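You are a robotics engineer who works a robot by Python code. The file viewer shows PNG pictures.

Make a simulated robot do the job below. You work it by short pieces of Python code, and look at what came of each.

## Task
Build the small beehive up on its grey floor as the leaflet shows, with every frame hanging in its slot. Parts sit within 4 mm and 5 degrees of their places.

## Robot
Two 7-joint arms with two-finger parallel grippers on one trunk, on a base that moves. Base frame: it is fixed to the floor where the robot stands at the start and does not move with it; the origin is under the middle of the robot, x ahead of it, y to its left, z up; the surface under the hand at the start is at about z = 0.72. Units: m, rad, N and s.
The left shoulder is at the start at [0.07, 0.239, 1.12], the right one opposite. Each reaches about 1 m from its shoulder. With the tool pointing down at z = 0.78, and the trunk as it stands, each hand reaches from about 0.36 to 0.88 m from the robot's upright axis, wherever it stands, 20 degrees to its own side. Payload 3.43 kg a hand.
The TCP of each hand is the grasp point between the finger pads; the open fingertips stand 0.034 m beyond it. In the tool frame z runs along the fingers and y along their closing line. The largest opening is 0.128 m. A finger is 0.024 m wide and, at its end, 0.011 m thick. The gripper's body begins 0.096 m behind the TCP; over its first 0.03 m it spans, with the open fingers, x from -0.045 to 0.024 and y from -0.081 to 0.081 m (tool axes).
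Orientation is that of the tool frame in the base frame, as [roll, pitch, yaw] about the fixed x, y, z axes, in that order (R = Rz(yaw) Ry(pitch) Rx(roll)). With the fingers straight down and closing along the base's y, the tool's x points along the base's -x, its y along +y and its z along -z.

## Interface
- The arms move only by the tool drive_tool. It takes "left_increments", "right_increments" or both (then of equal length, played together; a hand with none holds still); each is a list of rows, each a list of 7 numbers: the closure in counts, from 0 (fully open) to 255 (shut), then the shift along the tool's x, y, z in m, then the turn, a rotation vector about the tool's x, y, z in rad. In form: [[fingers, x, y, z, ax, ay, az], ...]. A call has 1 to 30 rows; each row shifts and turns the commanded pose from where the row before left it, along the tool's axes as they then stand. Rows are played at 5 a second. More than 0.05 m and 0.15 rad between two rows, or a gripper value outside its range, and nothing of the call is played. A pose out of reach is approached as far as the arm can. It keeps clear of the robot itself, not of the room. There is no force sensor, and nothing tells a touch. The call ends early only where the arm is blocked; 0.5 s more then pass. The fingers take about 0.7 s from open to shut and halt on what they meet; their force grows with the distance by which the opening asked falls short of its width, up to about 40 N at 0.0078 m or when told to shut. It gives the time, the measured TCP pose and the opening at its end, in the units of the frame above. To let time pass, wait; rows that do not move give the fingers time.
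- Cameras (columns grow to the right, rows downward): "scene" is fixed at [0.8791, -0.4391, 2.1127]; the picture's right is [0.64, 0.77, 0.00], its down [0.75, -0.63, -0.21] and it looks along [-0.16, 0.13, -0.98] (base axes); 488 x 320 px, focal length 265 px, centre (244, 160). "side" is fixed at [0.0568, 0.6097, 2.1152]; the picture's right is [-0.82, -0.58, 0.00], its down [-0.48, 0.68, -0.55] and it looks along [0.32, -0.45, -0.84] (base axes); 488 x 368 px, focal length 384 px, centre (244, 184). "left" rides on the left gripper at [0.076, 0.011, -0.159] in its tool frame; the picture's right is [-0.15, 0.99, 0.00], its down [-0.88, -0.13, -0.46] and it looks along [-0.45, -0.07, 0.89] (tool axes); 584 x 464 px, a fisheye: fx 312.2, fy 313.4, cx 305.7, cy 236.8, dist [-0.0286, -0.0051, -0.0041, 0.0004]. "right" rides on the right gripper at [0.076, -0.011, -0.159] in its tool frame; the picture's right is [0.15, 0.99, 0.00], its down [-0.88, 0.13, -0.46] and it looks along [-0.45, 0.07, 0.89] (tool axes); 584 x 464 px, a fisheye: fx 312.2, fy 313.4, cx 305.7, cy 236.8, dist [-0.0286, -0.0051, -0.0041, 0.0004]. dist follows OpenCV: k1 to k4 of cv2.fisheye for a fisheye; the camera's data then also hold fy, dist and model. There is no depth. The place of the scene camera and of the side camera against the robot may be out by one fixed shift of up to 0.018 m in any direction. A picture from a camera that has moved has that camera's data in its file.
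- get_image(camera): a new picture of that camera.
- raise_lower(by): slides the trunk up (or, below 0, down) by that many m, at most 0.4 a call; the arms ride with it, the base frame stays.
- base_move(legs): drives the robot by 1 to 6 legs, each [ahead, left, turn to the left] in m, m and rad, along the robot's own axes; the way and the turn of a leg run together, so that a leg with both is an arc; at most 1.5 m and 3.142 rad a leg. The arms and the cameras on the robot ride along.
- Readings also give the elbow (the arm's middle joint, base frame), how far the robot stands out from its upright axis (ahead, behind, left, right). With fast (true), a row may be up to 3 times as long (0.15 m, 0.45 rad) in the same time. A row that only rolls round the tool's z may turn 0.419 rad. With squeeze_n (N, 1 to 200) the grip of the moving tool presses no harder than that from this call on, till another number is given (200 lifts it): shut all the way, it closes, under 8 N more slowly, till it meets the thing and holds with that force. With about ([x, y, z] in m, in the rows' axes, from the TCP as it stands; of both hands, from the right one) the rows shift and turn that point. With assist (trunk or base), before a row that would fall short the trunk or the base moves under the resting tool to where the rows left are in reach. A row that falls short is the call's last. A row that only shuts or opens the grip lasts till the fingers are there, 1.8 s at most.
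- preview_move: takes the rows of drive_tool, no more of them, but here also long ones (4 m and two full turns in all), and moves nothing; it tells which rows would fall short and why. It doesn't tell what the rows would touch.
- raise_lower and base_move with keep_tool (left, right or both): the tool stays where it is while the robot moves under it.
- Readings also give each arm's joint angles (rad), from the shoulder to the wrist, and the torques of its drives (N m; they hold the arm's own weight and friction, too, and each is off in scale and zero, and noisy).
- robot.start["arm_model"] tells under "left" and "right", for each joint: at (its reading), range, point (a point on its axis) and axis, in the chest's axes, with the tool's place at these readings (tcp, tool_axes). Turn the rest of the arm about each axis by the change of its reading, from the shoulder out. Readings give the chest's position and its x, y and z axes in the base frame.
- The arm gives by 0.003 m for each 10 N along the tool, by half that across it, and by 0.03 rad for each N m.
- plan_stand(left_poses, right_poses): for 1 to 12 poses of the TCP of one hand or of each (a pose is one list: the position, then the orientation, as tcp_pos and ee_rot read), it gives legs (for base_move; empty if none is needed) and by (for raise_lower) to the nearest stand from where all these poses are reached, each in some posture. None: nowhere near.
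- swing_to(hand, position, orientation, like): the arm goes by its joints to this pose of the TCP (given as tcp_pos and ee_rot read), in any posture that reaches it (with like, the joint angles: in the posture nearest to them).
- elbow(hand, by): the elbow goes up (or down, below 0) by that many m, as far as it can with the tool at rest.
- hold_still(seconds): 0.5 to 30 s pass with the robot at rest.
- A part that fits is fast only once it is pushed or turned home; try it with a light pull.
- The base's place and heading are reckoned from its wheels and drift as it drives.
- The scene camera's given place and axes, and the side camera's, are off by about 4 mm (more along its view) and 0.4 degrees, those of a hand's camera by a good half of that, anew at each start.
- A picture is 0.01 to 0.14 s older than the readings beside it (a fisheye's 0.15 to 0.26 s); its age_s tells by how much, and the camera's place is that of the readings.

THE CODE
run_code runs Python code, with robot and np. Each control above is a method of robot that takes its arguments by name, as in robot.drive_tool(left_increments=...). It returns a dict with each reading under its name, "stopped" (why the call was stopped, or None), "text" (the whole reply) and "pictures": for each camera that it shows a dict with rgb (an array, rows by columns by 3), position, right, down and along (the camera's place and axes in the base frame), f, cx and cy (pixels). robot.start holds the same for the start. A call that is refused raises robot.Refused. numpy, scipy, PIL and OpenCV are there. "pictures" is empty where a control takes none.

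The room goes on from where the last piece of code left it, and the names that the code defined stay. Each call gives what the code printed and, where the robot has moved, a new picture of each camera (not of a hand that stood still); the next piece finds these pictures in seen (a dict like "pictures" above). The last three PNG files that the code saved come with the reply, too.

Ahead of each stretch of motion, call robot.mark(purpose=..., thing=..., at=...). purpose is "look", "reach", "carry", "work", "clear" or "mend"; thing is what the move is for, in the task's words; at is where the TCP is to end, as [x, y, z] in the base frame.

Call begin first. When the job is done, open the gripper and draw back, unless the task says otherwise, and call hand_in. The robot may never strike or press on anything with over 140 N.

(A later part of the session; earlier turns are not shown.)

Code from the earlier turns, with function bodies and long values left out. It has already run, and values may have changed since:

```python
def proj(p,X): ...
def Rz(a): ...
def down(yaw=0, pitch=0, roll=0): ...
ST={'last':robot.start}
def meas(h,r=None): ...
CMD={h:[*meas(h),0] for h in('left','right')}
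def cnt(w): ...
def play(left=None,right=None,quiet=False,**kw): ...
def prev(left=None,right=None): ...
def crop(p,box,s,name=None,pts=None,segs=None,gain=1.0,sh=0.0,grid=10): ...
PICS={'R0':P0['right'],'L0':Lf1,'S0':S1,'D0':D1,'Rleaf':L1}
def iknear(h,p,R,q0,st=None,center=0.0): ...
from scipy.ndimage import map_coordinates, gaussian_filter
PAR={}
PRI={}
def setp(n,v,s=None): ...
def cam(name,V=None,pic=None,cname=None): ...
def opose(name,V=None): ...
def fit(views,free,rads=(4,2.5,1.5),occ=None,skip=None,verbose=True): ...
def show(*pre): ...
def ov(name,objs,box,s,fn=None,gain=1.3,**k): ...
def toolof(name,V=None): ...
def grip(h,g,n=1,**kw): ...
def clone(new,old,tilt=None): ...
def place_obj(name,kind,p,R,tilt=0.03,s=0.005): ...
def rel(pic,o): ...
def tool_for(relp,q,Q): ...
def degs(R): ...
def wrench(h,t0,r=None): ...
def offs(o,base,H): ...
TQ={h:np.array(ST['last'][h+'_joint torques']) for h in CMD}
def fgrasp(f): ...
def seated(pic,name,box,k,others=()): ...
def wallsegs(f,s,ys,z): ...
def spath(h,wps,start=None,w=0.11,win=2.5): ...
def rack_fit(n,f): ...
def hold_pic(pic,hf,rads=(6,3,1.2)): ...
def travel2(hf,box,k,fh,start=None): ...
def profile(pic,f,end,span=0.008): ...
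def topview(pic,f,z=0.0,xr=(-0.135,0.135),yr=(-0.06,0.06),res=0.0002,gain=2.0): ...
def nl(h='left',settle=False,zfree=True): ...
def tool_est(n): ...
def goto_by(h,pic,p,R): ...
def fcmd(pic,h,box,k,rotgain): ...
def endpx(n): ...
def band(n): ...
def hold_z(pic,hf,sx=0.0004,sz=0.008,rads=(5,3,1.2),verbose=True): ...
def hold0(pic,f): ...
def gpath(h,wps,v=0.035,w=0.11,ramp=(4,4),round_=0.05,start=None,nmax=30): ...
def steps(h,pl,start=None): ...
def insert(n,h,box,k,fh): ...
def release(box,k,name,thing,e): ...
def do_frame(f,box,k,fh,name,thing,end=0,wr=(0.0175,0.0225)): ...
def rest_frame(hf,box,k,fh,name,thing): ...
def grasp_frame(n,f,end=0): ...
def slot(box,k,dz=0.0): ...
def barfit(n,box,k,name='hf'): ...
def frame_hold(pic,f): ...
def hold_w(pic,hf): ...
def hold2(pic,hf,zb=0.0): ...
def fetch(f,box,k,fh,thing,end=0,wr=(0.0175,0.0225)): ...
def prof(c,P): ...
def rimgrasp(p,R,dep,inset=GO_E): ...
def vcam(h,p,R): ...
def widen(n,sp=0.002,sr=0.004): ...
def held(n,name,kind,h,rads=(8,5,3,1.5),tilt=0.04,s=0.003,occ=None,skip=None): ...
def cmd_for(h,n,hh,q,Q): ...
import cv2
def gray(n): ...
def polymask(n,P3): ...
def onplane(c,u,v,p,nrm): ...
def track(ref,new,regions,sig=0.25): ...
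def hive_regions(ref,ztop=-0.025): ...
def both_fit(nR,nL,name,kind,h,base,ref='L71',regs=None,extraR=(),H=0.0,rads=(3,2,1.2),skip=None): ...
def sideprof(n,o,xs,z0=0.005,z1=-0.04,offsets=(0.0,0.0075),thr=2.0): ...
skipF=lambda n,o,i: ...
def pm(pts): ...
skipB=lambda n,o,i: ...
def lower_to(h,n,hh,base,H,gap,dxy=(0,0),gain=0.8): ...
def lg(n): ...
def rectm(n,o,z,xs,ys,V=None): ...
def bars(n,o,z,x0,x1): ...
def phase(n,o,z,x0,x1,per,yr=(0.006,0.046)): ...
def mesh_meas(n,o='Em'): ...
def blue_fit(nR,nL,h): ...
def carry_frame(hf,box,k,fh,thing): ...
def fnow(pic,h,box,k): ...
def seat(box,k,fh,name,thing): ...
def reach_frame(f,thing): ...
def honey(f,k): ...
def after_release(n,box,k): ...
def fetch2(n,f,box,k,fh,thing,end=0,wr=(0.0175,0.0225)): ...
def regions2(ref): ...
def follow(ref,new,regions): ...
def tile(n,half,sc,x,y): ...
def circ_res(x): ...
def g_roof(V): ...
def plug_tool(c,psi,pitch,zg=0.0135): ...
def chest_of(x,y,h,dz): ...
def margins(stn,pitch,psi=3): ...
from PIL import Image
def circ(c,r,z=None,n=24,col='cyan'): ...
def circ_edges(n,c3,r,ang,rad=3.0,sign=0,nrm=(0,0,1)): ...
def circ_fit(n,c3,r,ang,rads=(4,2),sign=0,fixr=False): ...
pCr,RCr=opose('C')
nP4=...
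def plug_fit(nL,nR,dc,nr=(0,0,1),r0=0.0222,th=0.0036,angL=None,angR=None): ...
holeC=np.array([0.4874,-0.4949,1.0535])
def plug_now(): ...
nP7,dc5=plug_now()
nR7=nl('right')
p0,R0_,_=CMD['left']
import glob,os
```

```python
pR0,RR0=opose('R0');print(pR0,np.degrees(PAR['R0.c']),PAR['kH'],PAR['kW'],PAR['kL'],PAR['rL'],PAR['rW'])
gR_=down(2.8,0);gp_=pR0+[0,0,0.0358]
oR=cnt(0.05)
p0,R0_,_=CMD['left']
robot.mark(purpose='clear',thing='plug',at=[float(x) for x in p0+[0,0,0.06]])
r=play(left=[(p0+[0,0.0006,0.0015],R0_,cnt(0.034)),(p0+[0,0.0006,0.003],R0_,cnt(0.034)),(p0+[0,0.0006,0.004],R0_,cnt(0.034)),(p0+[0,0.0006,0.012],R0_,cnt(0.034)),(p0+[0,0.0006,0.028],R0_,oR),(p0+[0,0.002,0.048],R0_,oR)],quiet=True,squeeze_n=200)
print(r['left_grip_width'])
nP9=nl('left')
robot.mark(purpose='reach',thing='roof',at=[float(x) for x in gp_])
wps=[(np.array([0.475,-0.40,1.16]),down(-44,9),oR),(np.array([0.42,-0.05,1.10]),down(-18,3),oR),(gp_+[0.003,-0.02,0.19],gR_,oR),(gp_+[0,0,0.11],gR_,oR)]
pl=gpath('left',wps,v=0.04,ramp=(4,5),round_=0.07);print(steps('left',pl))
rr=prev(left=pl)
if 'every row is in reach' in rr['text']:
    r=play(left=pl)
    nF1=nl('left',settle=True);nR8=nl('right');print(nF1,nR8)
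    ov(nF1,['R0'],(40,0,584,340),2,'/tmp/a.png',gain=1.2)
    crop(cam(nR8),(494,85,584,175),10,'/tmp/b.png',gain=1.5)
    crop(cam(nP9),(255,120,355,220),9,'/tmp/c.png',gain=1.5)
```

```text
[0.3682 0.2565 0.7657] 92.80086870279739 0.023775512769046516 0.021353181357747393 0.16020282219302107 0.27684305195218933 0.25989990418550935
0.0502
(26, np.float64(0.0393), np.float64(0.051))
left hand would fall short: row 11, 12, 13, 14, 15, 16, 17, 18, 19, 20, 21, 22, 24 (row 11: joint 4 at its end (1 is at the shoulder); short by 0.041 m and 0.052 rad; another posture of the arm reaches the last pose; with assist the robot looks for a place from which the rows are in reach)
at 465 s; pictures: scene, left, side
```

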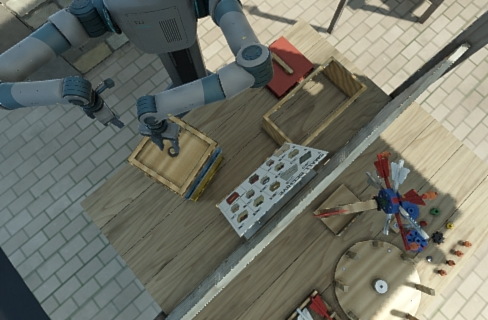

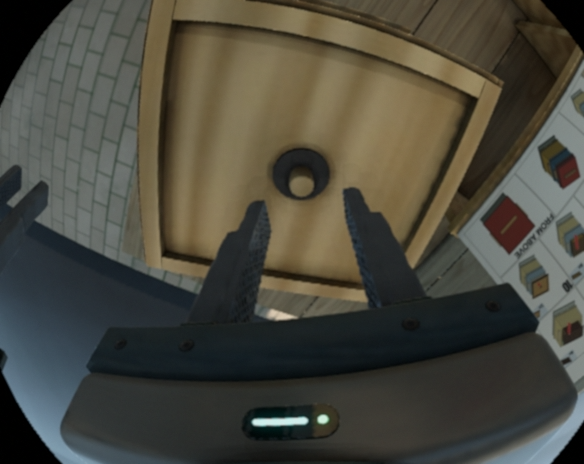

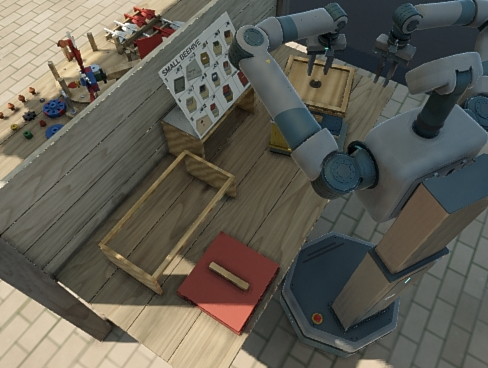

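```python
nR8=nl('right');widen(nR8);widen(nP9);PRI[f'pic.{nP9}.2']=(0,0.006)
M=fit({nP9:['C'],nR8:['C']},['pic.'],rads=(5,3,2,1.2));show(f'pic.{nP9}.',f'pic.{nR8}.')
xS,obsS=plug_fit(nP9,nR8,holeC+[0.0004,0.0014,0.0045]);print((xS[:3]-holeC)*1e3)
sg=circ(xS[:3],xS[3])+circ(xS[:3]-[0,0,0.0036],xS[3],col='blue')+circ(xS[:3]+[0,0,0.018],0.009,col='red')
crop(cam(nR8),(494,85,584,175),10,'/tmp/b.png',gain=1.5,segs=sg)
crop(cam(nP9),(255,120,355,220),9,'/tmp/c.png',gain=1.5,segs=sg)
q0=np.array(ST['last']['left_joint angles'])
print(q0)
for z in (0.85,0.92,1.0,1.08,1.14,1.2):
    row=[]
    for x,y,ps in [(0.368,0.2565,2.8),(0.42,0.22,-5),(0.47,0.17,-15),(0.50,0.1,-20),(0.52,0,-30),(0.55,0,-30),(0.58,0,-30),(0.52,-0.1,-40),(0.55,-0.1,-40),(0.52,-0.2,-50),(0.5,-0.3,-60),(0.487,-0.495,-72)]:
        q,e=iknear('left',[x,y,z],down(ps,0),[1.9,1.0,-1.8,2.2,1.7,-1.5,1.2]);row.append(f'{q[3]:.2f}{"*" if e>1e-3 else " "}')
    print(z,' '.join(row))
```

```text
{'L182/C': (443, 0.1), 'R183/C': (316, 0.09)}
pic.L182.0=-0.6(0.6) pic.L182.1=-1.1(0.3) pic.L182.2=-1.4(0.2) pic.L182.3=-0.06(0.07) pic.L182.4=-0.02(0.11) pic.L182.5=0.03(0.05)
pic.R183.0=-0.4(0.5) pic.R183.1=-1.0(0.9) pic.R183.2=0.3(0.6) pic.R183.3=-0.04(0.16) pic.R183.4=-0.04(0.14) pic.R183.5=-0.01(0.08)
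plug [ 0.4875 -0.4938  1.0572  0.0229] res 0.09 sd mm [0.13 0.09 0.2  0.06]
[0.0566 1.1346 3.7387]
[ 1.941  0.229 -1.74   1.759  1.733 -1.349  1.148]
0.85 2.37  2.35  2.32  2.33  2.31  2.23  2.14  2.27  2.19  2.15  2.01  1.50 
0.92 2.46  2.44  2.41  2.41  2.39  2.30  2.21  2.35  2.26  2.22  2.08  1.57 
1.0 2.50  2.48  2.45  2.45  2.44  2.35  2.25  2.39  2.30  2.26  2.12  1.60 
1.08 2.49  2.47  2.44  2.44  2.43  2.34  2.24  2.38  2.29  2.25  2.11  1.59 
1.14 2.44  2.42  2.39  2.40  2.38  2.29  2.20  2.34  2.25  2.21  2.07  1.56 
1.2 2.37  2.35  2.32* 2.32* 2.31  2.22  2.14  2.26  2.18  2.15  2.01  1.49
at 465 s; pictures: b.png, c.png
```

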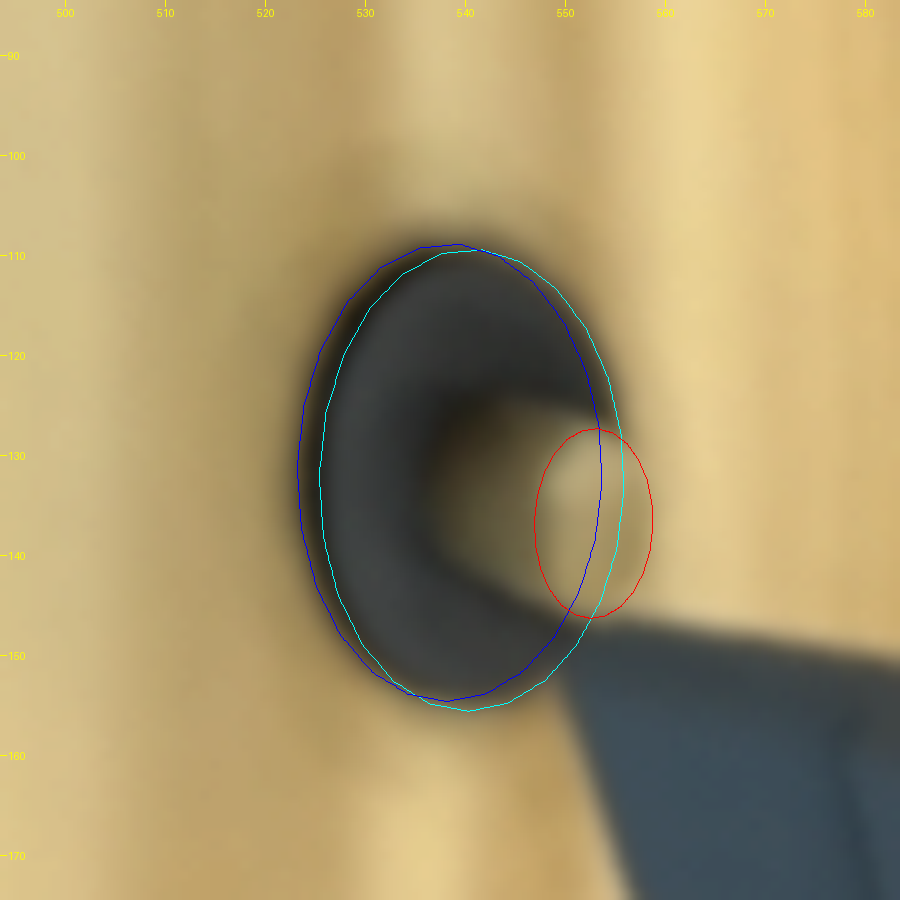

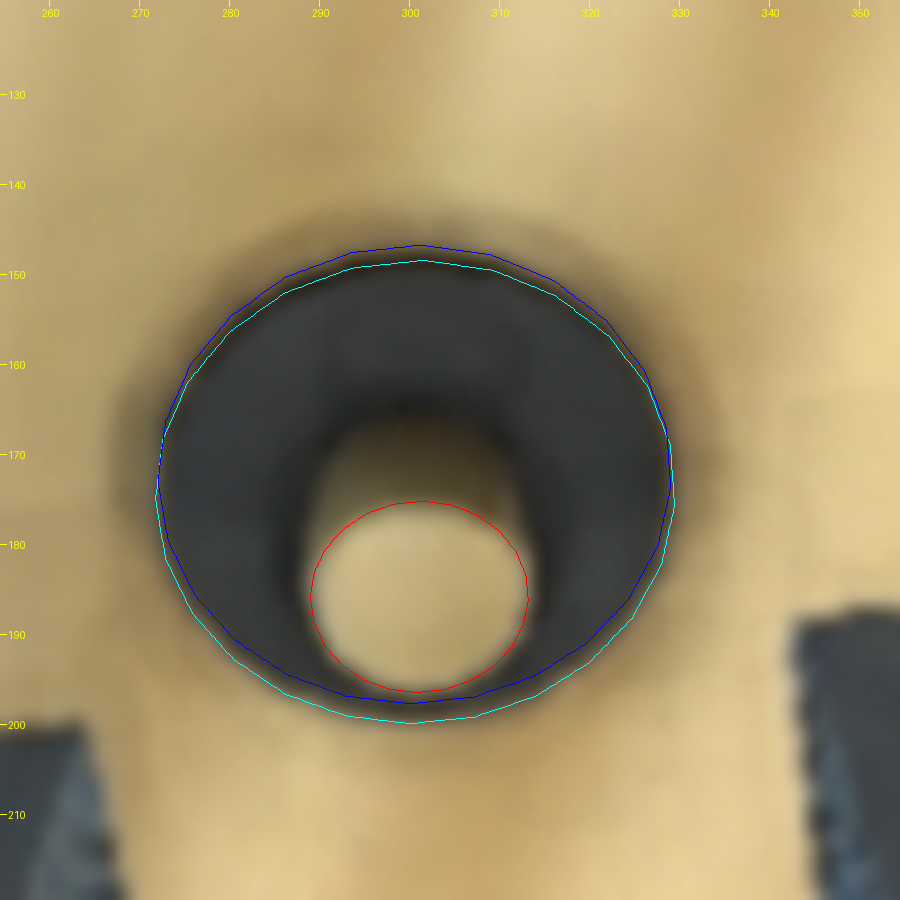

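```python
wps=[(np.array([0.515,-0.30,1.15]),down(-38,8),oR),(np.array([0.545,-0.01,1.07]),down(-20,4),oR),(np.array([0.48,0.19,0.985]),down(-5,1),oR),(gp_+[0.008,0,0.125],gR_,oR),(gp_+[0,0,0.09],gR_,oR)]
pl=gpath('left',wps,v=0.04,ramp=(4,5),round_=0.07);print(steps('left',pl))
rr=prev(left=pl)
if 'every row is in reach' in rr['text']:
    robot.mark(purpose='reach',thing='roof',at=[float(x) for x in gp_])
    r=play(left=pl)
    nF1=nl('left',settle=True);print(nF1)
    ov(nF1,['R0'],(40,0,584,340),2,'/tmp/a.png',gain=1.2)
```

```text
(27, np.float64(0.0397), np.float64(0.047))
every row is in reach
left p [0.3687 0.2544 0.8925] err mm [ 0.5 -2.1  1. ] rot err deg [-0.1   0.11  0.1 ] w 0.0502 q [1.611, 2.372, -2.068, 2.436, 1.183, -1.297, 0.695] tq [-10.34, -1.4, 8.62, 2.63, 0.14, 0.2, -0.33]
right p [ 0.2708 -0.5864  1.1346] err mm [ 1.4  1.1 -0.3] rot err deg [0. 0. 0.] w 0.0267 q [1.831, 0.911, -1.52, 2.307, 1.852, -1.642, 2.496] tq [16.76, -2.26, 7.03, -1.58, -0.23, -0.03, 0.08]
t 471.7 stopped None chest [0.0077, -0.1716, 1.2587] base [0.0019, -0.1689, -0.513]
L184
at 472 s; pictures: scene, left, side, a.png
```

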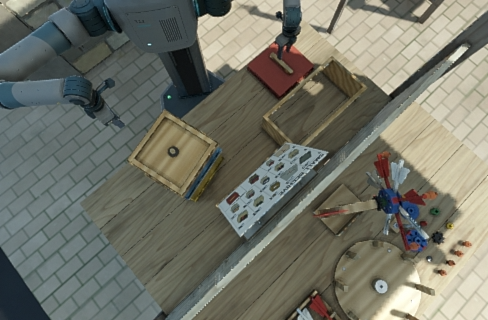

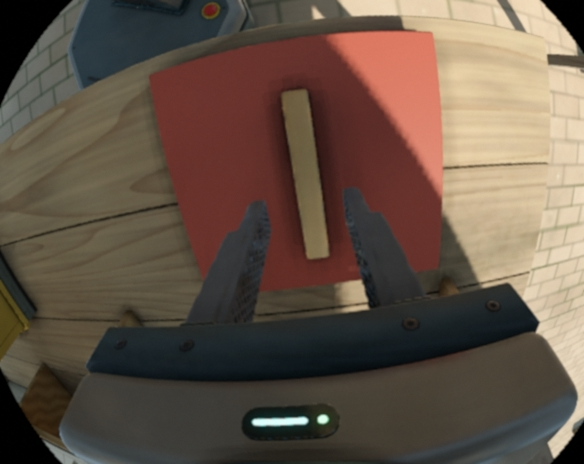

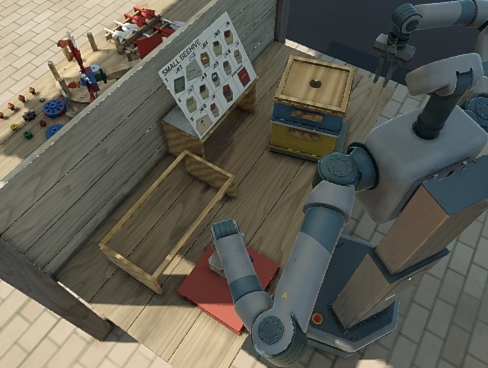

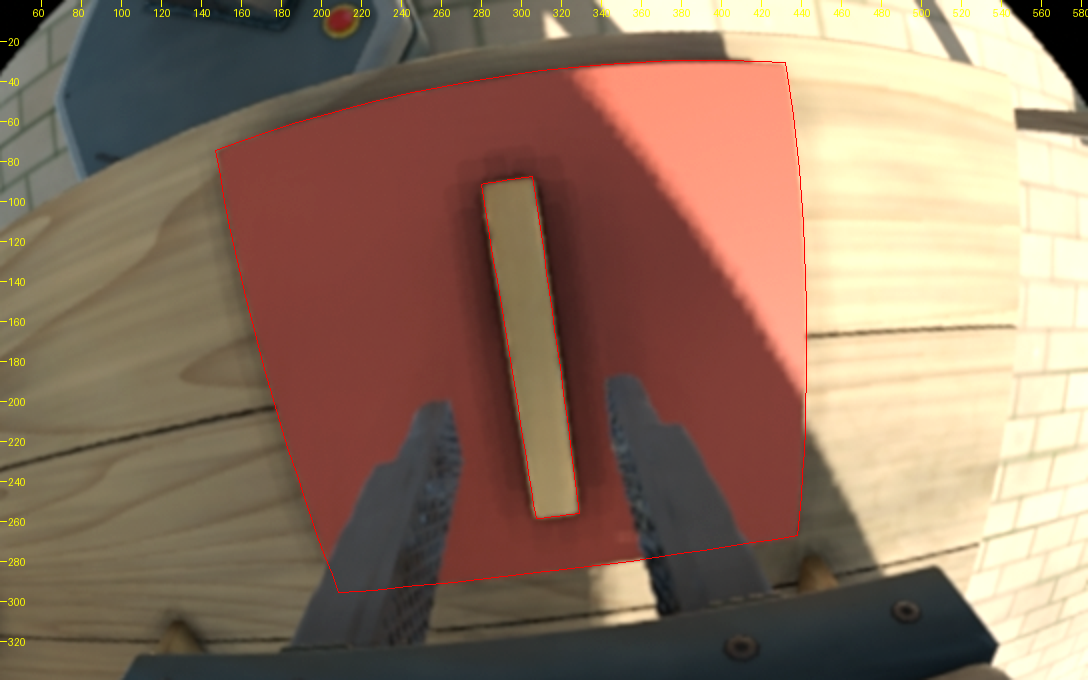

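```python
clone('R1','R0');M=fit({nF1:['R1']},['R1.'],rads=(3,2,1.2));show('R1.')
pR1,RR1=opose('R1');yw=np.degrees(PAR['R1.c'])-90
gR1=down(yw,0);gp1=np.r_[pR1[:2],pR1[2]+0.0365]
tp,tR=goto_by('left',nF1,gp1,gR1);print(gp1,tp,degs(gR1.T@tR),toolof(nF1)[0])
st0=(tp,gR1,255)
pl1=gpath('left',[(tp+[0.0,0.0,0.03],gR1,255),(tp+[0.012,0.025,0.17],gR1,255),(np.array([0.44,0.25,1.03]),down(-4,0),255)],v=0.016,ramp=(6,4),round_=0.04,start=st0)
hRr=down(np.degrees(PAR['C.c'])-90,0);hpr=pCr+[0,0,0.039+0.0365]
pl2=gpath('left',[(np.array([0.535,0.08,1.12]),down(-18,0),255),(np.array([0.545,-0.14,1.195]),down(-42,0),255),(hpr+[0.008,0.06,0.06],hRr,255),(hpr+[0,0,0.04],hRr,255)],v=0.02,ramp=(6,6),round_=0.06,start=pl1[-1],nmax=60)
print(steps('left',pl1,st0),steps('left',pl2,pl1[-1]))
q=ST['last']['left_joint angles']
for p,R,g in [st0]+pl1[::3]+pl2[::4]+[pl2[-1]]:
    q,e=iknear('left',p,R,q);print(p.round(3),np.round(q,2),np.round(e,4))
```

```text
{'L184/R1': (378, 0.26)}
R1.x=368.7(0.1) R1.y=256.4(0.1) R1.z=764.9(0.2) R1.c=92.62(0.08)
[0.3687 0.2564 0.8014] [0.3686 0.2576 0.7993] [ 0.03 -0.02  0.21] [0.3682 0.2553 0.8936]
(22, np.float64(0.0155), np.float64(0.02)) (47, np.float64(0.0198), np.float64(0.036))
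[0.369 0.258 0.799] [ 1.74  2.31 -2.4   2.29  0.98 -1.16  0.72] 0.0
[0.369 0.258 0.8  ] [ 1.74  2.31 -2.4   2.29  0.98 -1.16  0.72] 0.0
[0.369 0.258 0.818] [ 1.71  2.32 -2.34  2.32  1.01 -1.18  0.71] 0.0
[0.371 0.263 0.861] [ 1.63  2.34 -2.17  2.37  1.12 -1.23  0.68] 0.0
[0.375 0.271 0.906] [ 1.57  2.37 -1.99  2.4   1.25 -1.29  0.64] 0.0
[0.38  0.279 0.952] [ 1.52  2.39 -1.82  2.41  1.38 -1.36  0.6 ] 0.0
[0.4   0.272 0.989] [ 1.49  2.35 -1.68  2.41  1.49 -1.43  0.59] 0.0
[0.429 0.256 1.019] [ 1.48  2.26 -1.55  2.39  1.57 -1.49  0.6 ] 0.0
[0.44 0.25 1.03] [ 1.47  2.22 -1.51  2.38  1.6  -1.52  0.6 ] 0.0
[0.44 0.25 1.03] [ 1.47  2.22 -1.51  2.38  1.6  -1.52  0.6 ] 0.0
[0.458 0.218 1.047] [ 1.47  2.13 -1.44  2.4   1.64 -1.56  0.67] 0.0
[0.493 0.156 1.08 ] [ 1.46  1.92 -1.29  2.4   1.72 -1.66  0.8 ] 0.0
[0.526 0.093 1.113] [ 1.47  1.68 -1.18  2.35  1.79 -1.78  0.91] 0.0
[0.538 0.021 1.14 ] [ 1.51  1.45 -1.11  2.32  1.85 -1.87  1.  ] 0.0
[ 0.541 -0.053  1.166] [ 1.56  1.21 -1.09  2.27  1.89 -1.93  1.07] 0.0
[ 0.543 -0.128  1.189] [ 1.61  0.99 -1.09  2.18  1.9  -1.97  1.07] 0.0
[ 0.534 -0.206  1.196] [ 1.63  0.79 -1.12  2.1   1.87 -1.97  1.05] 0.0
[ 0.521 -0.284  1.197] [ 1.64  0.6  -1.15  1.99  1.82 -1.96  0.98] 0.0
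[ 0.508 -0.362  1.198] [ 1.65  0.41 -1.18  1.84  1.76 -1.95  0.86] 0.0
[ 0.495 -0.439  1.195] [ 1.65  0.24 -1.22  1.65  1.69 -1.94  0.72] 0.0
[ 0.488 -0.492  1.18 ] [ 1.65  0.13 -1.25  1.51  1.63 -1.91  0.66] 0.0
[ 0.487 -0.495  1.179] [ 1.65  0.12 -1.25  1.5   1.63 -1.9   0.66] 0.0
at 472 s; pictures: none, as the robot has not moved
```

```python
tp[2]=0.8003
pl=gpath('left',[(tp+[0,0,0.03],gR1,cnt(0.04)),(tp,gR1,cnt(0.034))],v=0.024,ramp=(3,4),round_=0.02);print(steps('left',pl))
r=play(left=pl)
TQ['left']=np.array(r['left_joint torques'])
r=grip('left',255,1,squeeze_n=200)
print('wrench',wrench('left',TQ['left']))
nF2=nl('left',settle=True)
clone('R2','R1');widen(nF2)
M=fit({nF2:['R2']},['R2.'],rads=(5,3,2,1.2));show('R2.')
hRf=rel(nF2,'R2');print((hRf[0]*1e3).round(1),degs(hRf[1]))
ov(nF2,['R2'],(0,0,584,340),2,'/tmp/a.png',gain=1.1)
```

```text
(8, np.float64(0.0203), np.float64(0.001))
left p [0.3681 0.2552 0.8006] err mm [-0.5 -2.4  0.3] rot err deg [0.02 0.35 0.22] w 0.0344 q [1.7, 2.278, -2.41, 2.29, 0.97, -1.105, 0.761] tq [-9.59, -3.2, 7.35, 4.09, 0.09, 0.4, -0.24]
right p [ 0.2706 -0.5862  1.1344] err mm [ 1.2  1.3 -0.5] rot err deg [0. 0. 0.] w 0.0267 q [1.824, 0.913, -1.524, 2.311, 1.845, -1.639, 2.496] tq [16.91, -1.82, 7.13, -1.41, -0.19, -0.03, 0.09]
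t 474.0 stopped None chest [0.0083, -0.1707, 1.2624] base [0.002, -0.1689, -0.513]
left p [0.3682 0.255  0.8007] err mm [-0.4 -2.6  0.4] rot err deg [-0.1   0.11 -0.06] w 0.0219 q [1.698, 2.279, -2.41, 2.29, 0.97, -1.101, 0.756] tq [-10.43, -2.9, 7.14, 3.9, 0.26, 0.1, -0.25]
right p [ 0.2709 -0.5861  1.1346] err mm [ 1.5  1.4 -0.3] rot err deg [0. 0. 0.] w 0.0267 q [1.824, 0.913, -1.522, 2.311, 1.845, -1.639, 2.496] tq [17.07, -2.06, 6.91, -1.48, -0.19, 0.0, 0.03]
t 474.6 stopped None chest [0.0084, -0.1706, 1.2623] base [0.002, -0.1689, -0.513]
wrench [ 1.04 -1.32 -1.16  0.26 -0.11  0.01]
{'L185/R2': (280, 0.24)}
R2.x=368.1(0.1) R2.y=256.7(0.1) R2.z=764.6(0.2) R2.c=92.54(0.07)
[-0.6  0.2 35.8] [126.97 127.4    0.07]
at 475 s; pictures: scene, left, side, a.png
```

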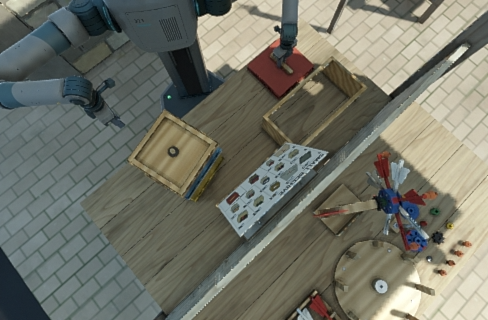

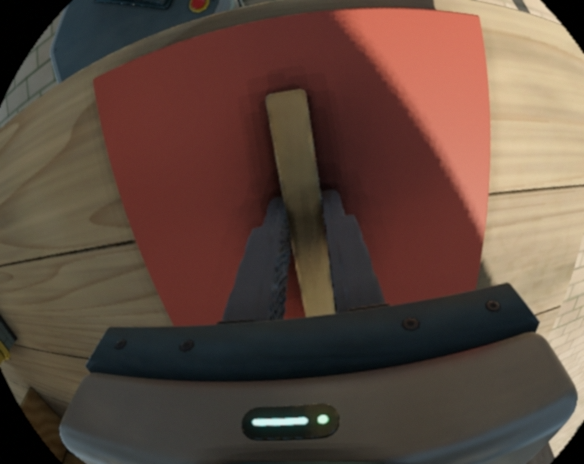

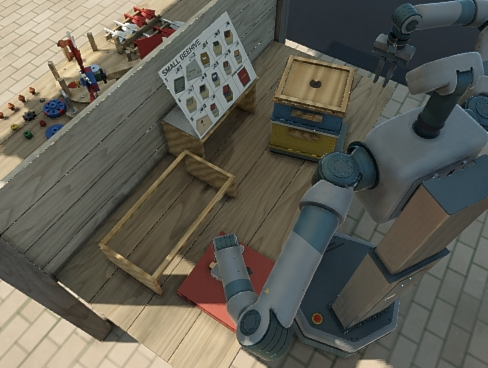

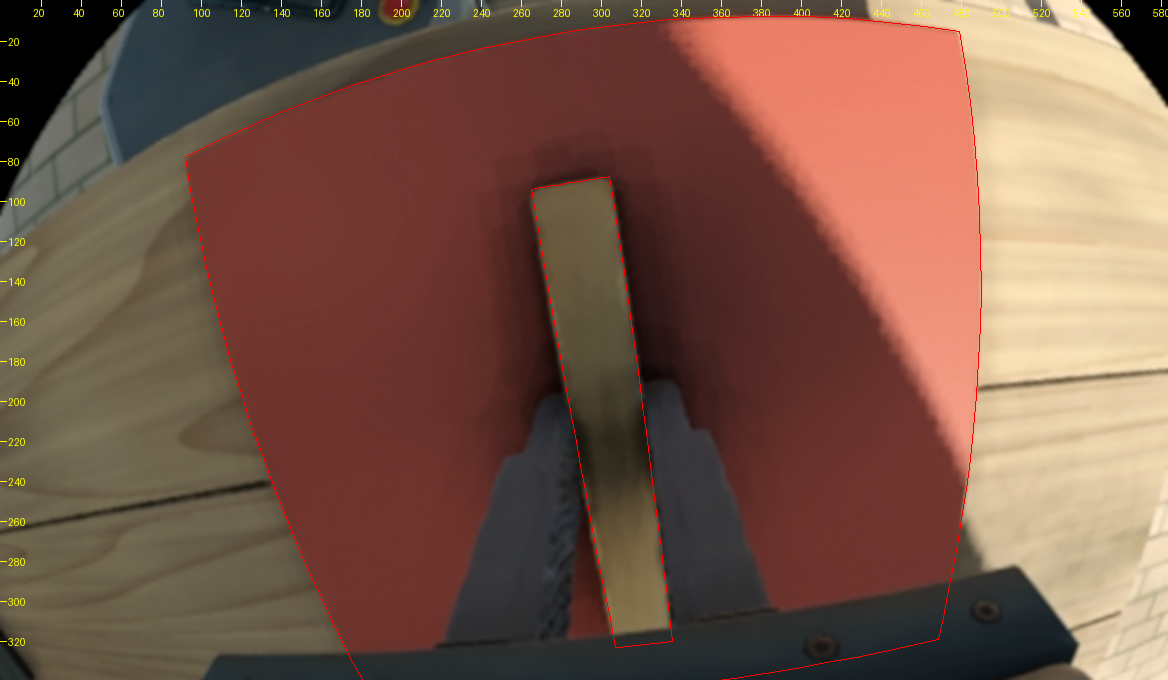

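```python
tp=CMD['left'][0].copy()
pl1=gpath('left',[(tp+[0.0,0.0,0.03],gR1,255),(tp+[0.010,0.025,0.175],gR1,255),(np.array([0.44,0.25,1.035]),down(-4,0),255)],v=0.016,ramp=(6,4),round_=0.04)
rr=prev(left=pl1)
if 'every row is in reach' in rr['text']:
    robot.mark(purpose='carry',thing='roof',at=[float(x) for x in hpr])
    r=play(left=pl1)
    nF3=nl('left')
    hRf2=held(nF3,'R3','roof',hRf,rads=(5,3,1.5),tilt=0.03)
    ov(nF3,['R3'],(0,0,584,340),2,'/tmp/a.png',gain=1.1)
```

```text
every row is in reach
left p [0.4395 0.2477 1.0344] err mm [-0.5 -2.3 -0.6] rot err deg [-0.31  0.14  0.18] w 0.0219 q [1.401, 2.243, -1.478, 2.391, 1.616, -1.463, 0.6] tq [-7.16, 4.6, 12.19, -0.42, 0.25, 0.27, -0.22]
right p [ 0.2703 -0.585   1.1357] err mm [0.9 2.5 0.8] rot err deg [-0.11  0.   -0.  ] w 0.0267 q [1.826, 0.913, -1.522, 2.311, 1.847, -1.641, 2.496] tq [16.57, -2.34, 6.75, -1.55, -0.18, 0.0, 0.05]
t 480.5 stopped None chest [0.0086, -0.17, 1.2626] base [0.002, -0.1689, -0.513]
{'L186/R3': (292, 0.15)}
L186 in hand [-0.7  0.3 35.9] turned [-0.17  0.15  0.04] world [0.4369 0.2498 0.9987] [-0.3  0.3  0. ] 86.25
at 481 s; pictures: scene, left, side, a.png
```

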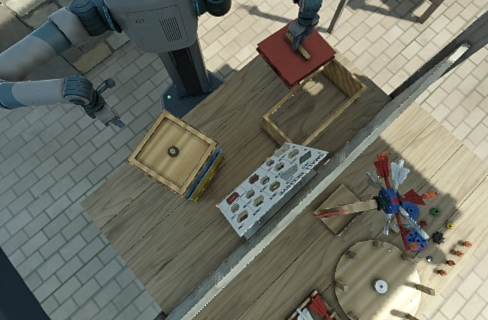

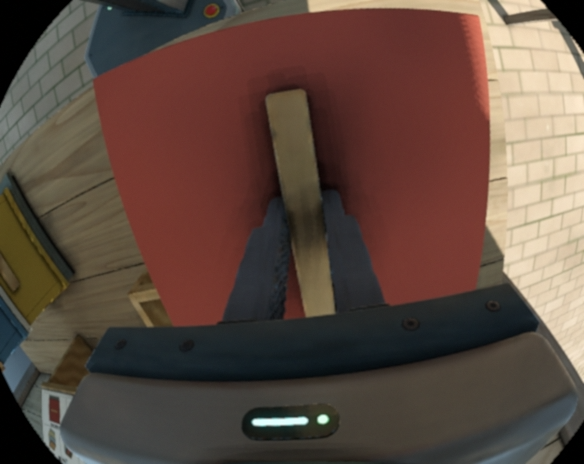

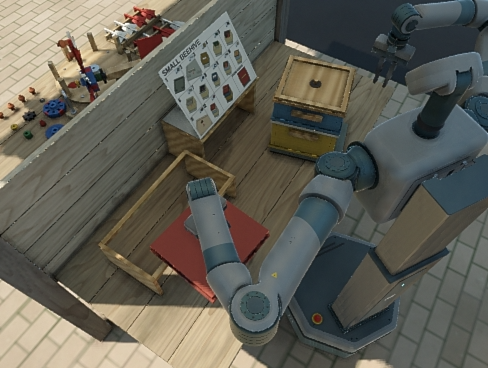

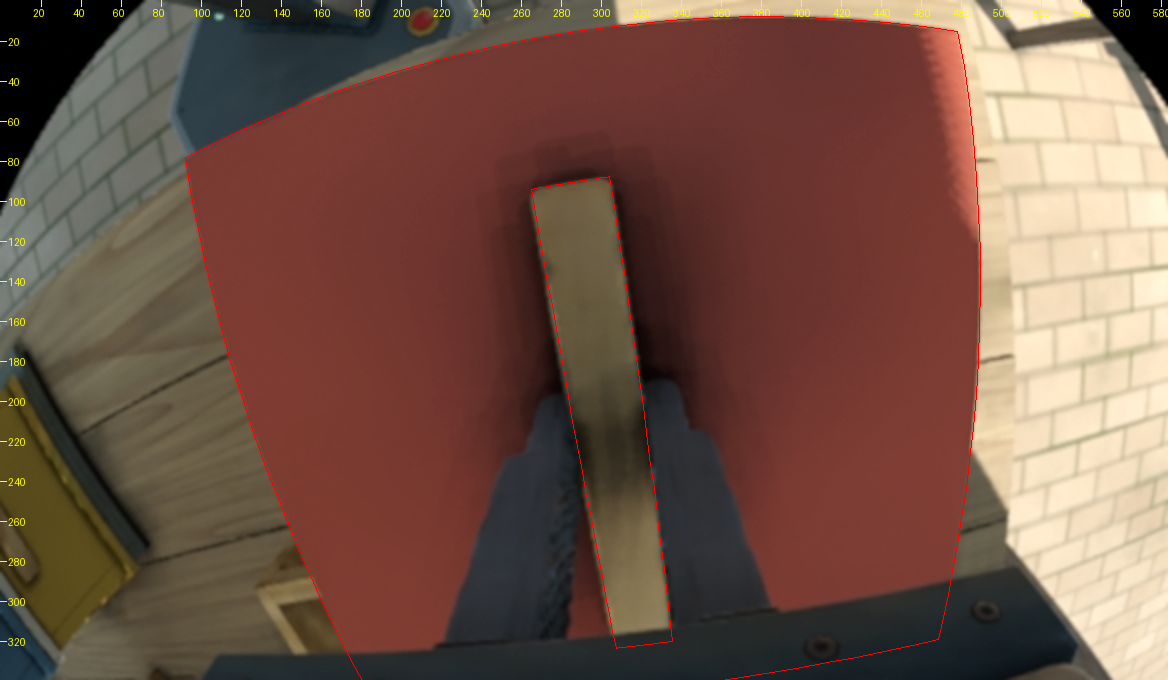

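```python
pRs=pCr+[0,0,0.039]
tq_,tQ_=tool_for(hRf2,pRs,Rz(PAR['C.c']));print(tq_,degs(hRr.T@tQ_))
plA=gpath('left',[(np.array([0.535,0.08,1.125]),down(-19,0),255),(np.array([0.545,-0.11,1.195]),down(-40,0),255)],v=0.022,ramp=(6,4),round_=0.06)
plB=gpath('left',[(tq_+[0.010,0.07,0.058],down(-70,0),255),(tq_+[0,0,0.032],tQ_,255)],v=0.022,ramp=(4,7),round_=0.05,start=plA[-1])
print(steps('left',plA),steps('left',plB,plA[-1]))
rr=prev(left=(plA+plB)[1::2]+[plB[-1]])
if 'every row is in reach' in rr['text']:
    r=play(left=plA,quiet=True);print(r['left_grip_width'],r['stopped'],r['left_joint angles'])
    nF4=nl('left');hRf3=held(nF4,'R4','roof',hRf2,rads=(8,5,3,1.5),tilt=0.03)
    if not r['stopped'] and np.linalg.norm(hRf3[0]-hRf2[0])<0.0015 and np.linalg.norm(degs(hRf2[1].T@hRf3[1]))<1.5:
        r=play(left=plB)
        nF5=nl('left',settle=True);nR9=nl('right');print(nF5,nR9)
        TQ['left']=np.array(ST['last']['left_joint torques'])
        hRf4=held(nF5,'R5','roof',hRf3,rads=(8,5,3,1.5),tilt=0.03)
        ov(nR9,['R5','C'],(280,0,584,340),3,'/tmp/a.png',gain=1.3)
        crop(cam(nR9),(280,0,584,340),3,'/tmp/b.png',gain=1.5)
```

```text
[ 0.4868 -0.4947  1.1384] [-0.09  0.3  -0.15]
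(24, np.float64(0.022), np.float64(0.04)) (24, np.float64(0.0213), np.float64(0.035))
every row is in reach
0.0219 None [1.787, 1.07, -1.288, 2.21, 1.943, -1.874, 1.03]
{'L187/R4': (305, 0.22)}
L187 in hand [-0.7  0.2 35.4] turned [-0.12 -0.07  0.08] world [ 0.544  -0.1129  1.161 ] [-0.69  0.02  0.  ] 50.11
left p [ 0.4856 -0.4972  1.1694] err mm [-1.2 -2.5 -1. ] rot err deg [-0.08  0.22 -0.02] w 0.0219 q [1.77, 0.161, -1.443, 1.541, 1.763, -1.733, 0.668] tq [28.71, 1.57, 13.94, -1.85, 0.26, 0.19, -0.35]
right p [ 0.2699 -0.5867  1.1337] err mm [ 0.5  0.8 -1.2] rot err deg [ 0.11 -0.    0.  ] w 0.0267 q [1.833, 0.913, -1.518, 2.32, 1.854, -1.641, 2.506] tq [16.4, -1.85, 6.98, -1.5, -0.14, 0.01, 0.02]
t 491.6 stopped None chest [0.0098, -0.175, 1.261] base [0.002, -0.1689, -0.513]
L188 R189
{'L188/R5': (304, 0.16)}
L188 in hand [-0.7  0.3 35.6] turned [ 0.21 -0.09 -0.03] world [ 0.4872 -0.4963  1.1365] [ 0.07 -0.09  0.  ] 18.03
at 492 s; pictures: scene, left, side, a.png, b.png
```

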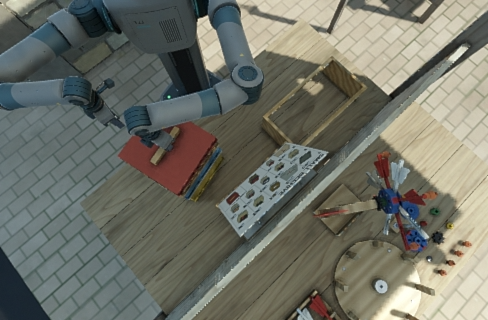

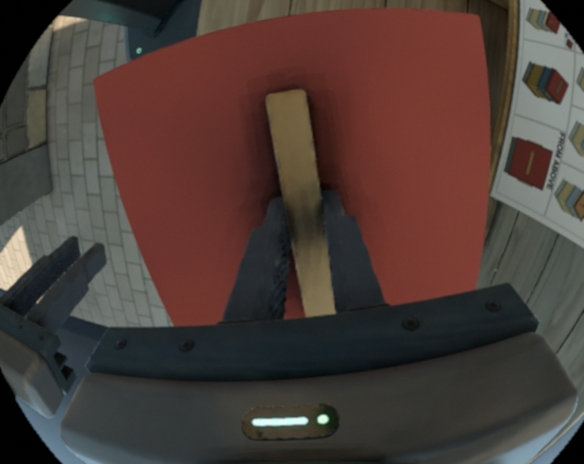

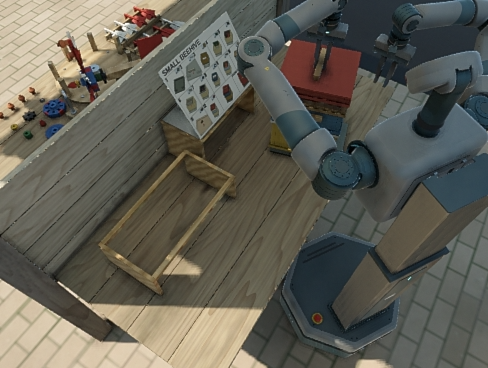

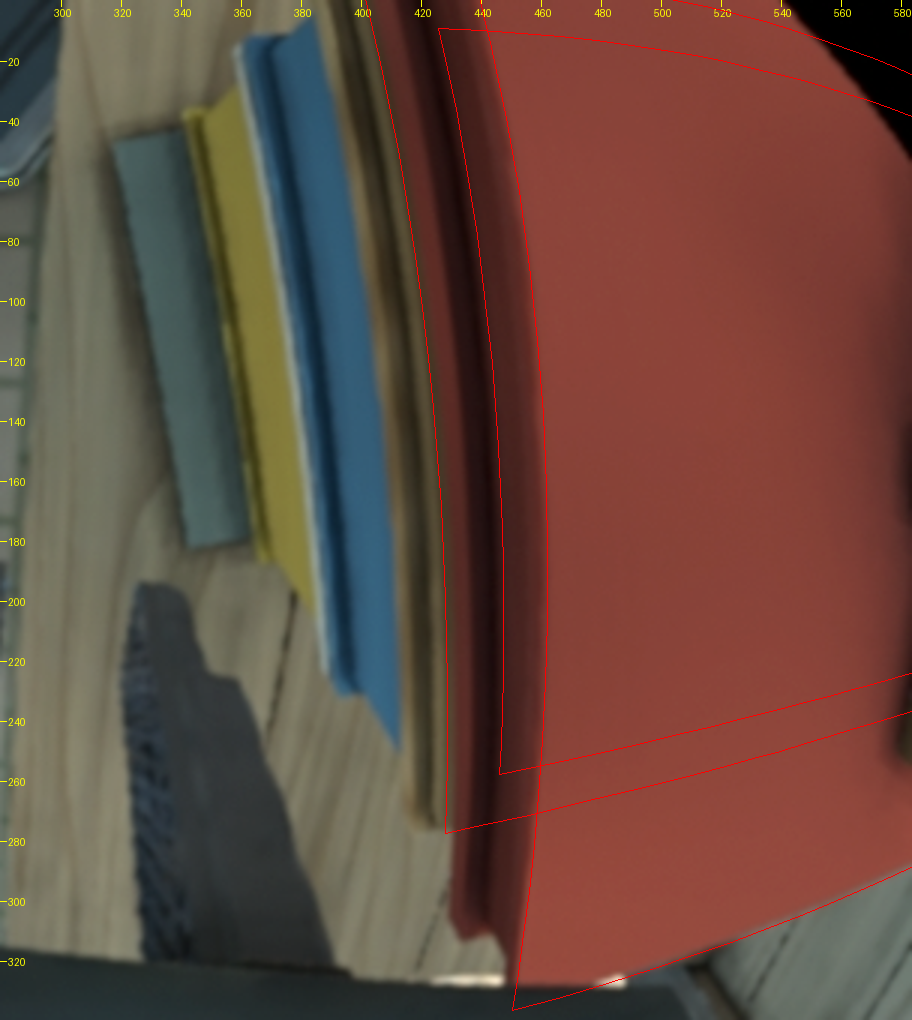

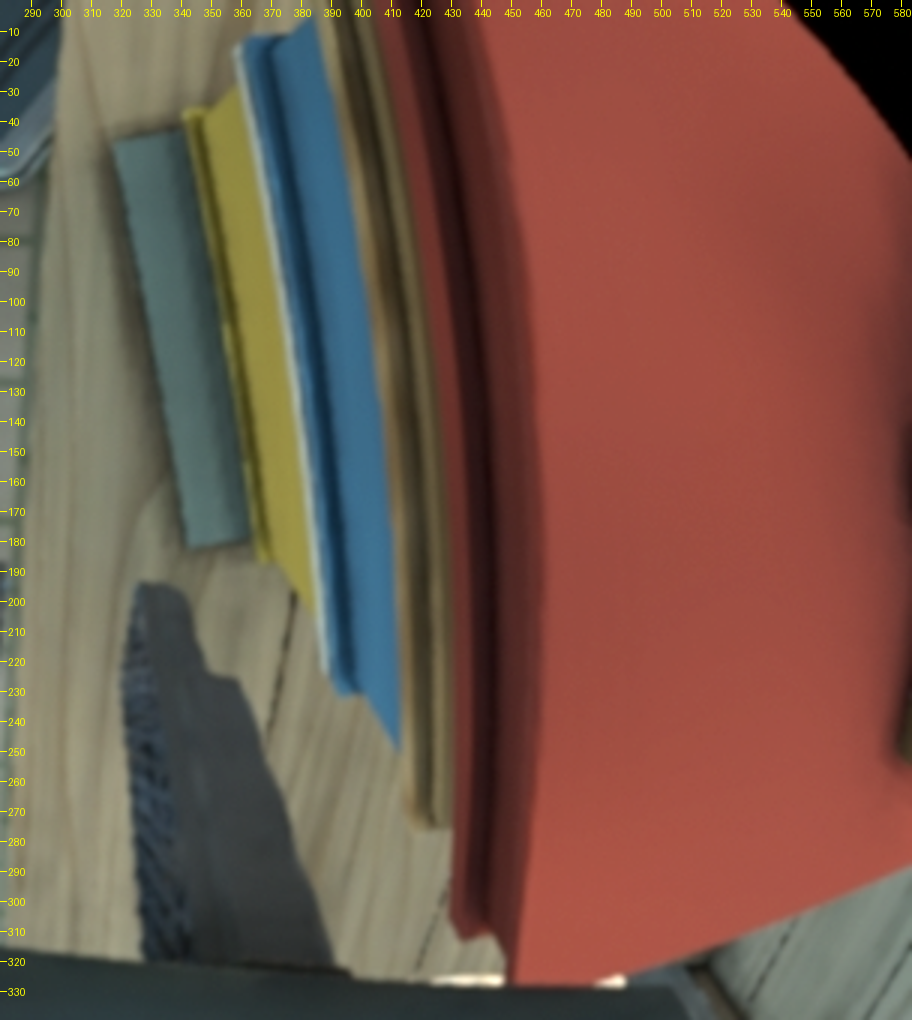

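```python
pCr,RCr=opose('C')
frontP=pCr+RCr@[-0.2677/2-0.003,0,0];frontN=RCr[:,0]
REGR=[(pm([(300,25),(335,25),(335,38),(312,42),(336,186),(362,188),(385,215),(392,240),(408,260),(410,290),(400,315),(385,250),(345,190),(298,185)]),np.array([0,0,0.72]),np.array([0,0,1.])),
      (pm([(312,40),(334,38),(358,186),(337,188)]),np.array([0,0,0.732]),np.array([0,0,1.])),
      (pm([(336,30),(355,6),(380,5),(402,150),(408,255),(385,236),(360,192)]),frontP,frontN),
      (pm([(60,120),(200,90),(285,90),(280,175),(245,185),(220,215),(195,290),(40,290)]),np.array([0,0,0.]),np.array([0,0,1.]))]
def roof_fit(nL,nR,name,h,ref=nR8):
    for k in('position','right','down','along'): PICS[nR][k]=PICS[ref][k]
    for i in range(6): setp(f'pic.{nR}.{i}',PAR[f'pic.{ref}.{i}'],0.0015 if i<3 else 0.002)
    track(ref,nR,REGR)
    widen(nL,0.002,0.004)
    p,R=toolof(nL);place_obj(name,'roof',p+R@h[0],R@h[1],0.02,0.01)
    keep={k:PRI[k] for k in PRI if k.startswith(f'pic.{nR}.')}
    for k in keep: PRI[k]=(PAR[k],None)
    fit({nL:[name],nR:[name]},['pic.',name+'.'],rads=(3,2,1.2),skip=lambda n,o,i:n==nR and i>3);PRI.update(keep);show(f'pic.{nL}.',name+'.')
    offs(name,'C',0.039);return rel(nL,name)
hRf5=roof_fit(nF5,nR9,'R5',hRf4);print((hRf5[0]*1e3).round(1),degs(hRf4[1].T@hRf5[1]))
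ov(nR9,['R5','C'],(380,200,584,340),5,'/tmp/a.png',gain=1.5)
ov(nR9,['R5','C'],(340,0,544,140),5,'/tmp/b.png',gain=1.5)
print(meas('left')[0],CMD['left'][0],toolof(nF5)[0])
```

```text
track 153 rms px 0.08 [-0.6 -0.3  0.  -1.4 -1.  -0.8]
{'L188/R5': (257, 0.09), 'R189/R5': (92, 0.2)}
pic.L188.0=-0.1(1.1) pic.L188.1=0.1(1.4) pic.L188.2=-0.2(1.3) pic.L188.3=0.01(0.19) pic.L188.4=0.07(0.20) pic.L188.5=0.00(0.14)
R5.x=487.2(1.1) R5.y=-496.1(1.2) R5.z=1136.2(1.3) R5.a=0.12(0.20) R5.b=0.15(0.20) R5.c=18.11(0.13)
R5 top [-0.2 -0.9 72.7] bottom [-0.4 -0.9 33.7] rot [0.04 0.32 0.24]
[-0.7  0.7 35.7] [0.02 0.18 0.08]
[ 0.4854 -0.4974  1.1694] [ 0.4868 -0.4947  1.1704] [ 0.4865 -0.4958  1.172 ]
at 492 s; pictures: a.png, b.png
```

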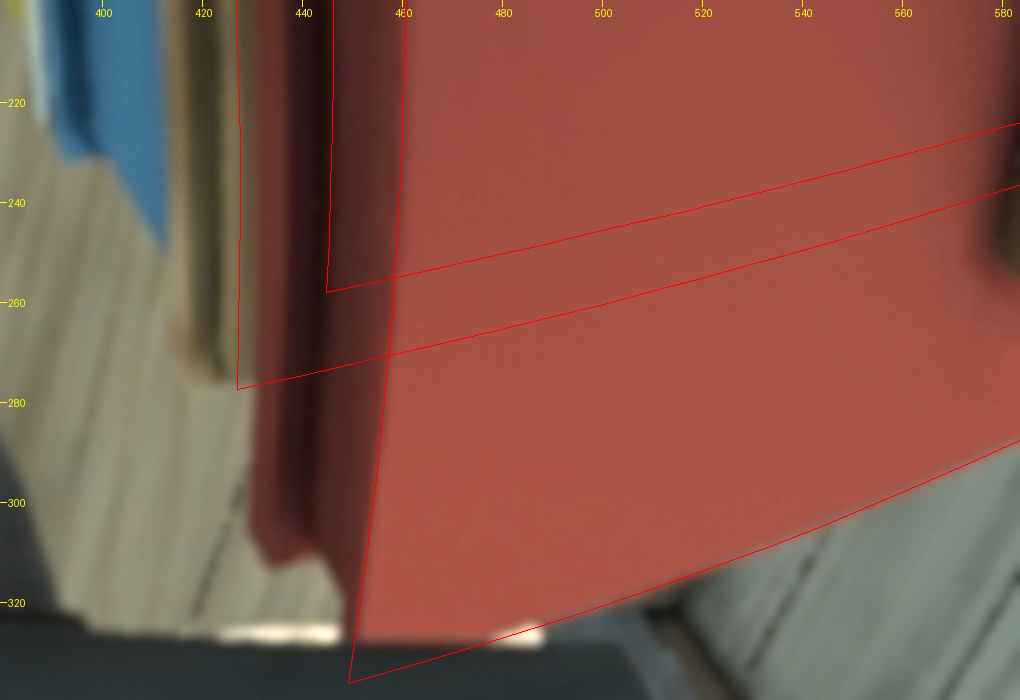

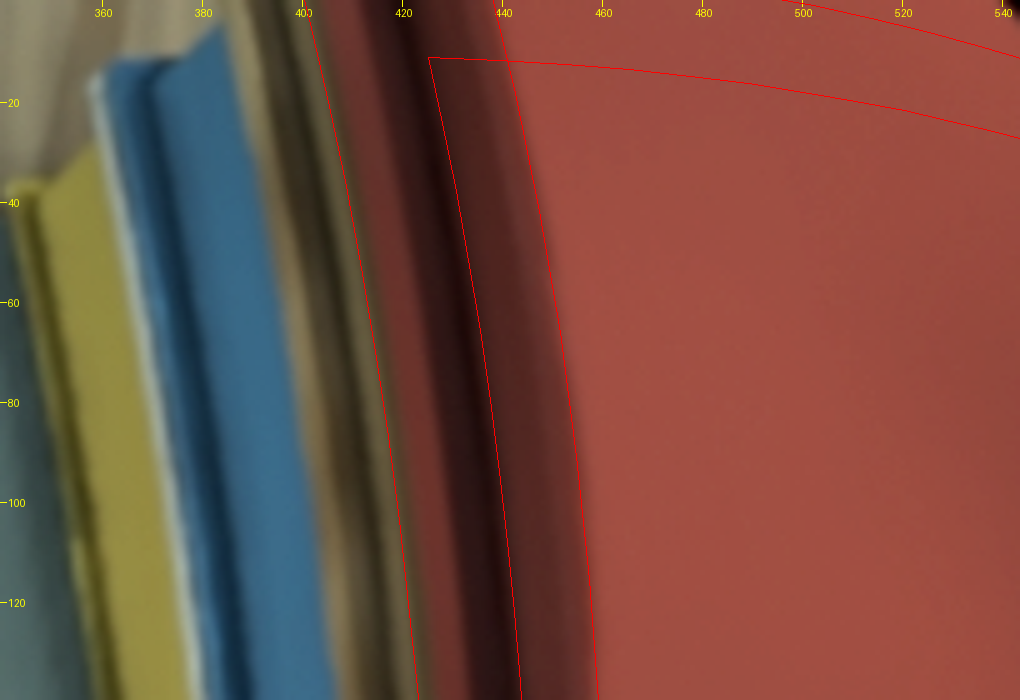

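```python
def rays(c,U):
    x=(U[:,0]-c['cx'])/c['f'];y=(U[:,1]-c['cy'])/c['fy'];td=np.hypot(x,y)+1e-12;t=td.copy();k=c['dist']
    for _ in range(8):
        t2=t*t;t-=(t*(1+k[0]*t2+k[1]*t2**2+k[2]*t2**3+k[3]*t2**4)-td)/(1+3*k[0]*t2+5*k[1]*t2**2+7*k[2]*t2**3+9*k[3]*t2**4)
    d=np.c_[np.sin(t)*x/td,np.sin(t)*y/td,np.cos(t)];return d@np.array([c['right'],c['down'],c['along']])
def hit(c,U,pp,nr):
    D=rays(c,U);o=np.array(c['position']);return o+D*(((pp-o)@nr)/(D@nr))[:,None]
UU=np.stack(np.meshgrid(np.arange(584.),np.arange(464.)),-1).reshape(-1,2)
def g8(n):
    g=PICS[n]['rgb'].astype(np.float32).mean(2);return g
def norm8(g):
    m=gaussian_filter(g,6);s=np.sqrt(gaussian_filter((g-m)**2,8))+2;return np.clip(128+45*(g-m)/s,0,255).astype(np.uint8)
def wmatch(base,other,mask,pp,nr,nf=80,lev=2,omask=None):
    """features of base inside mask, found in other through the plane; gives (uv base, uv other)"""
    cb,co=cam(base),cam(other);W=proj(co,hit(cb,UU,pp,nr)).astype(np.float32).reshape(464,584,2)
    w=cv2.remap(g8(other),W[...,0],W[...,1],cv2.INTER_CUBIC)
    val=cv2.remap(((g8(other)>8)&((omask>0) if omask is not None else True)).astype(np.uint8)*255,W[...,0],W[...,1],cv2.INTER_NEAREST);m=cv2.erode(val&mask,np.ones((9,9),np.uint8))
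    a,b=norm8(g8(base)),norm8(w);f=cv2.goodFeaturesToTrack(g8(base).astype(np.uint8),nf,0.02,6,mask=m,blockSize=7)
    if f is None: return np.zeros((0,2)),np.zeros((0,2))
    f1,s,er=cv2.calcOpticalFlowPyrLK(a,b,f,None,winSize=(15,15),maxLevel=lev);ok=(s[:,0]==1)&(er[:,0]<16)
    return f[ok,0].astype(float),proj(co,hit(cb,f1[ok,0].astype(float),pp,nr))
lp=np.array([0.755,-0.29,0.934]);e1=np.array([0.018,-0.43,0]);e2=np.array([0.135,0.006,0.276]);ln=np.cross(e1,e2);ln/=np.linalg.norm(ln)
mL=pm([(522,30),(560,40),(583,80),(583,240),(500,195),(512,110)])
for o in (nP9,nP4,nP7,'L169'):
    a,b=wmatch(nF5,o,mL,lp,ln);
    if len(a): print(o,len(a),np.median(b-proj(cam(o),hit(cam(nF5),a,lp,ln)),0),np.std(b-proj(cam(o),hit(cam(nF5),a,lp,ln)),0))
co=cam(nP9);W=proj(co,hit(cam(nF5),UU,lp,ln)).astype(np.float32).reshape(464,584,2)
w=cv2.remap(PICS[nP9]['rgb'],W[...,0],W[...,1],cv2.INTER_CUBIC)
Image.fromarray(np.hstack([PICS[nF5]['rgb'][:300,440:],w[:300,440:]])).resize((864,900),Image.BICUBIC).save('/tmp/a.png')
W=proj(co,hit(cam(nF5),UU,np.zeros(3),np.array([0,0,1.]))).astype(np.float32).reshape(464,584,2)
w=cv2.remap(PICS[nP9]['rgb'],W[...,0],W[...,1],cv2.INTER_CUBIC)
Image.fromarray(np.hstack([PICS[nF5]['rgb'][:330,:200],w[:330,:200]])).resize((1000,825),Image.BICUBIC).save('/tmp/b.png')
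```

```text
L182 37 [-0.3258 -0.3349] [0.1314 0.3007]
L174 38 [-0.2964 -0.316 ] [0.1219 0.2621]
L179 26 [-0.0403  0.079 ] [0.2039 0.3898]
L169 2 [-2.4788  0.6202] [0.1197 0.0555]
at 492 s; pictures: a.png, b.png
```

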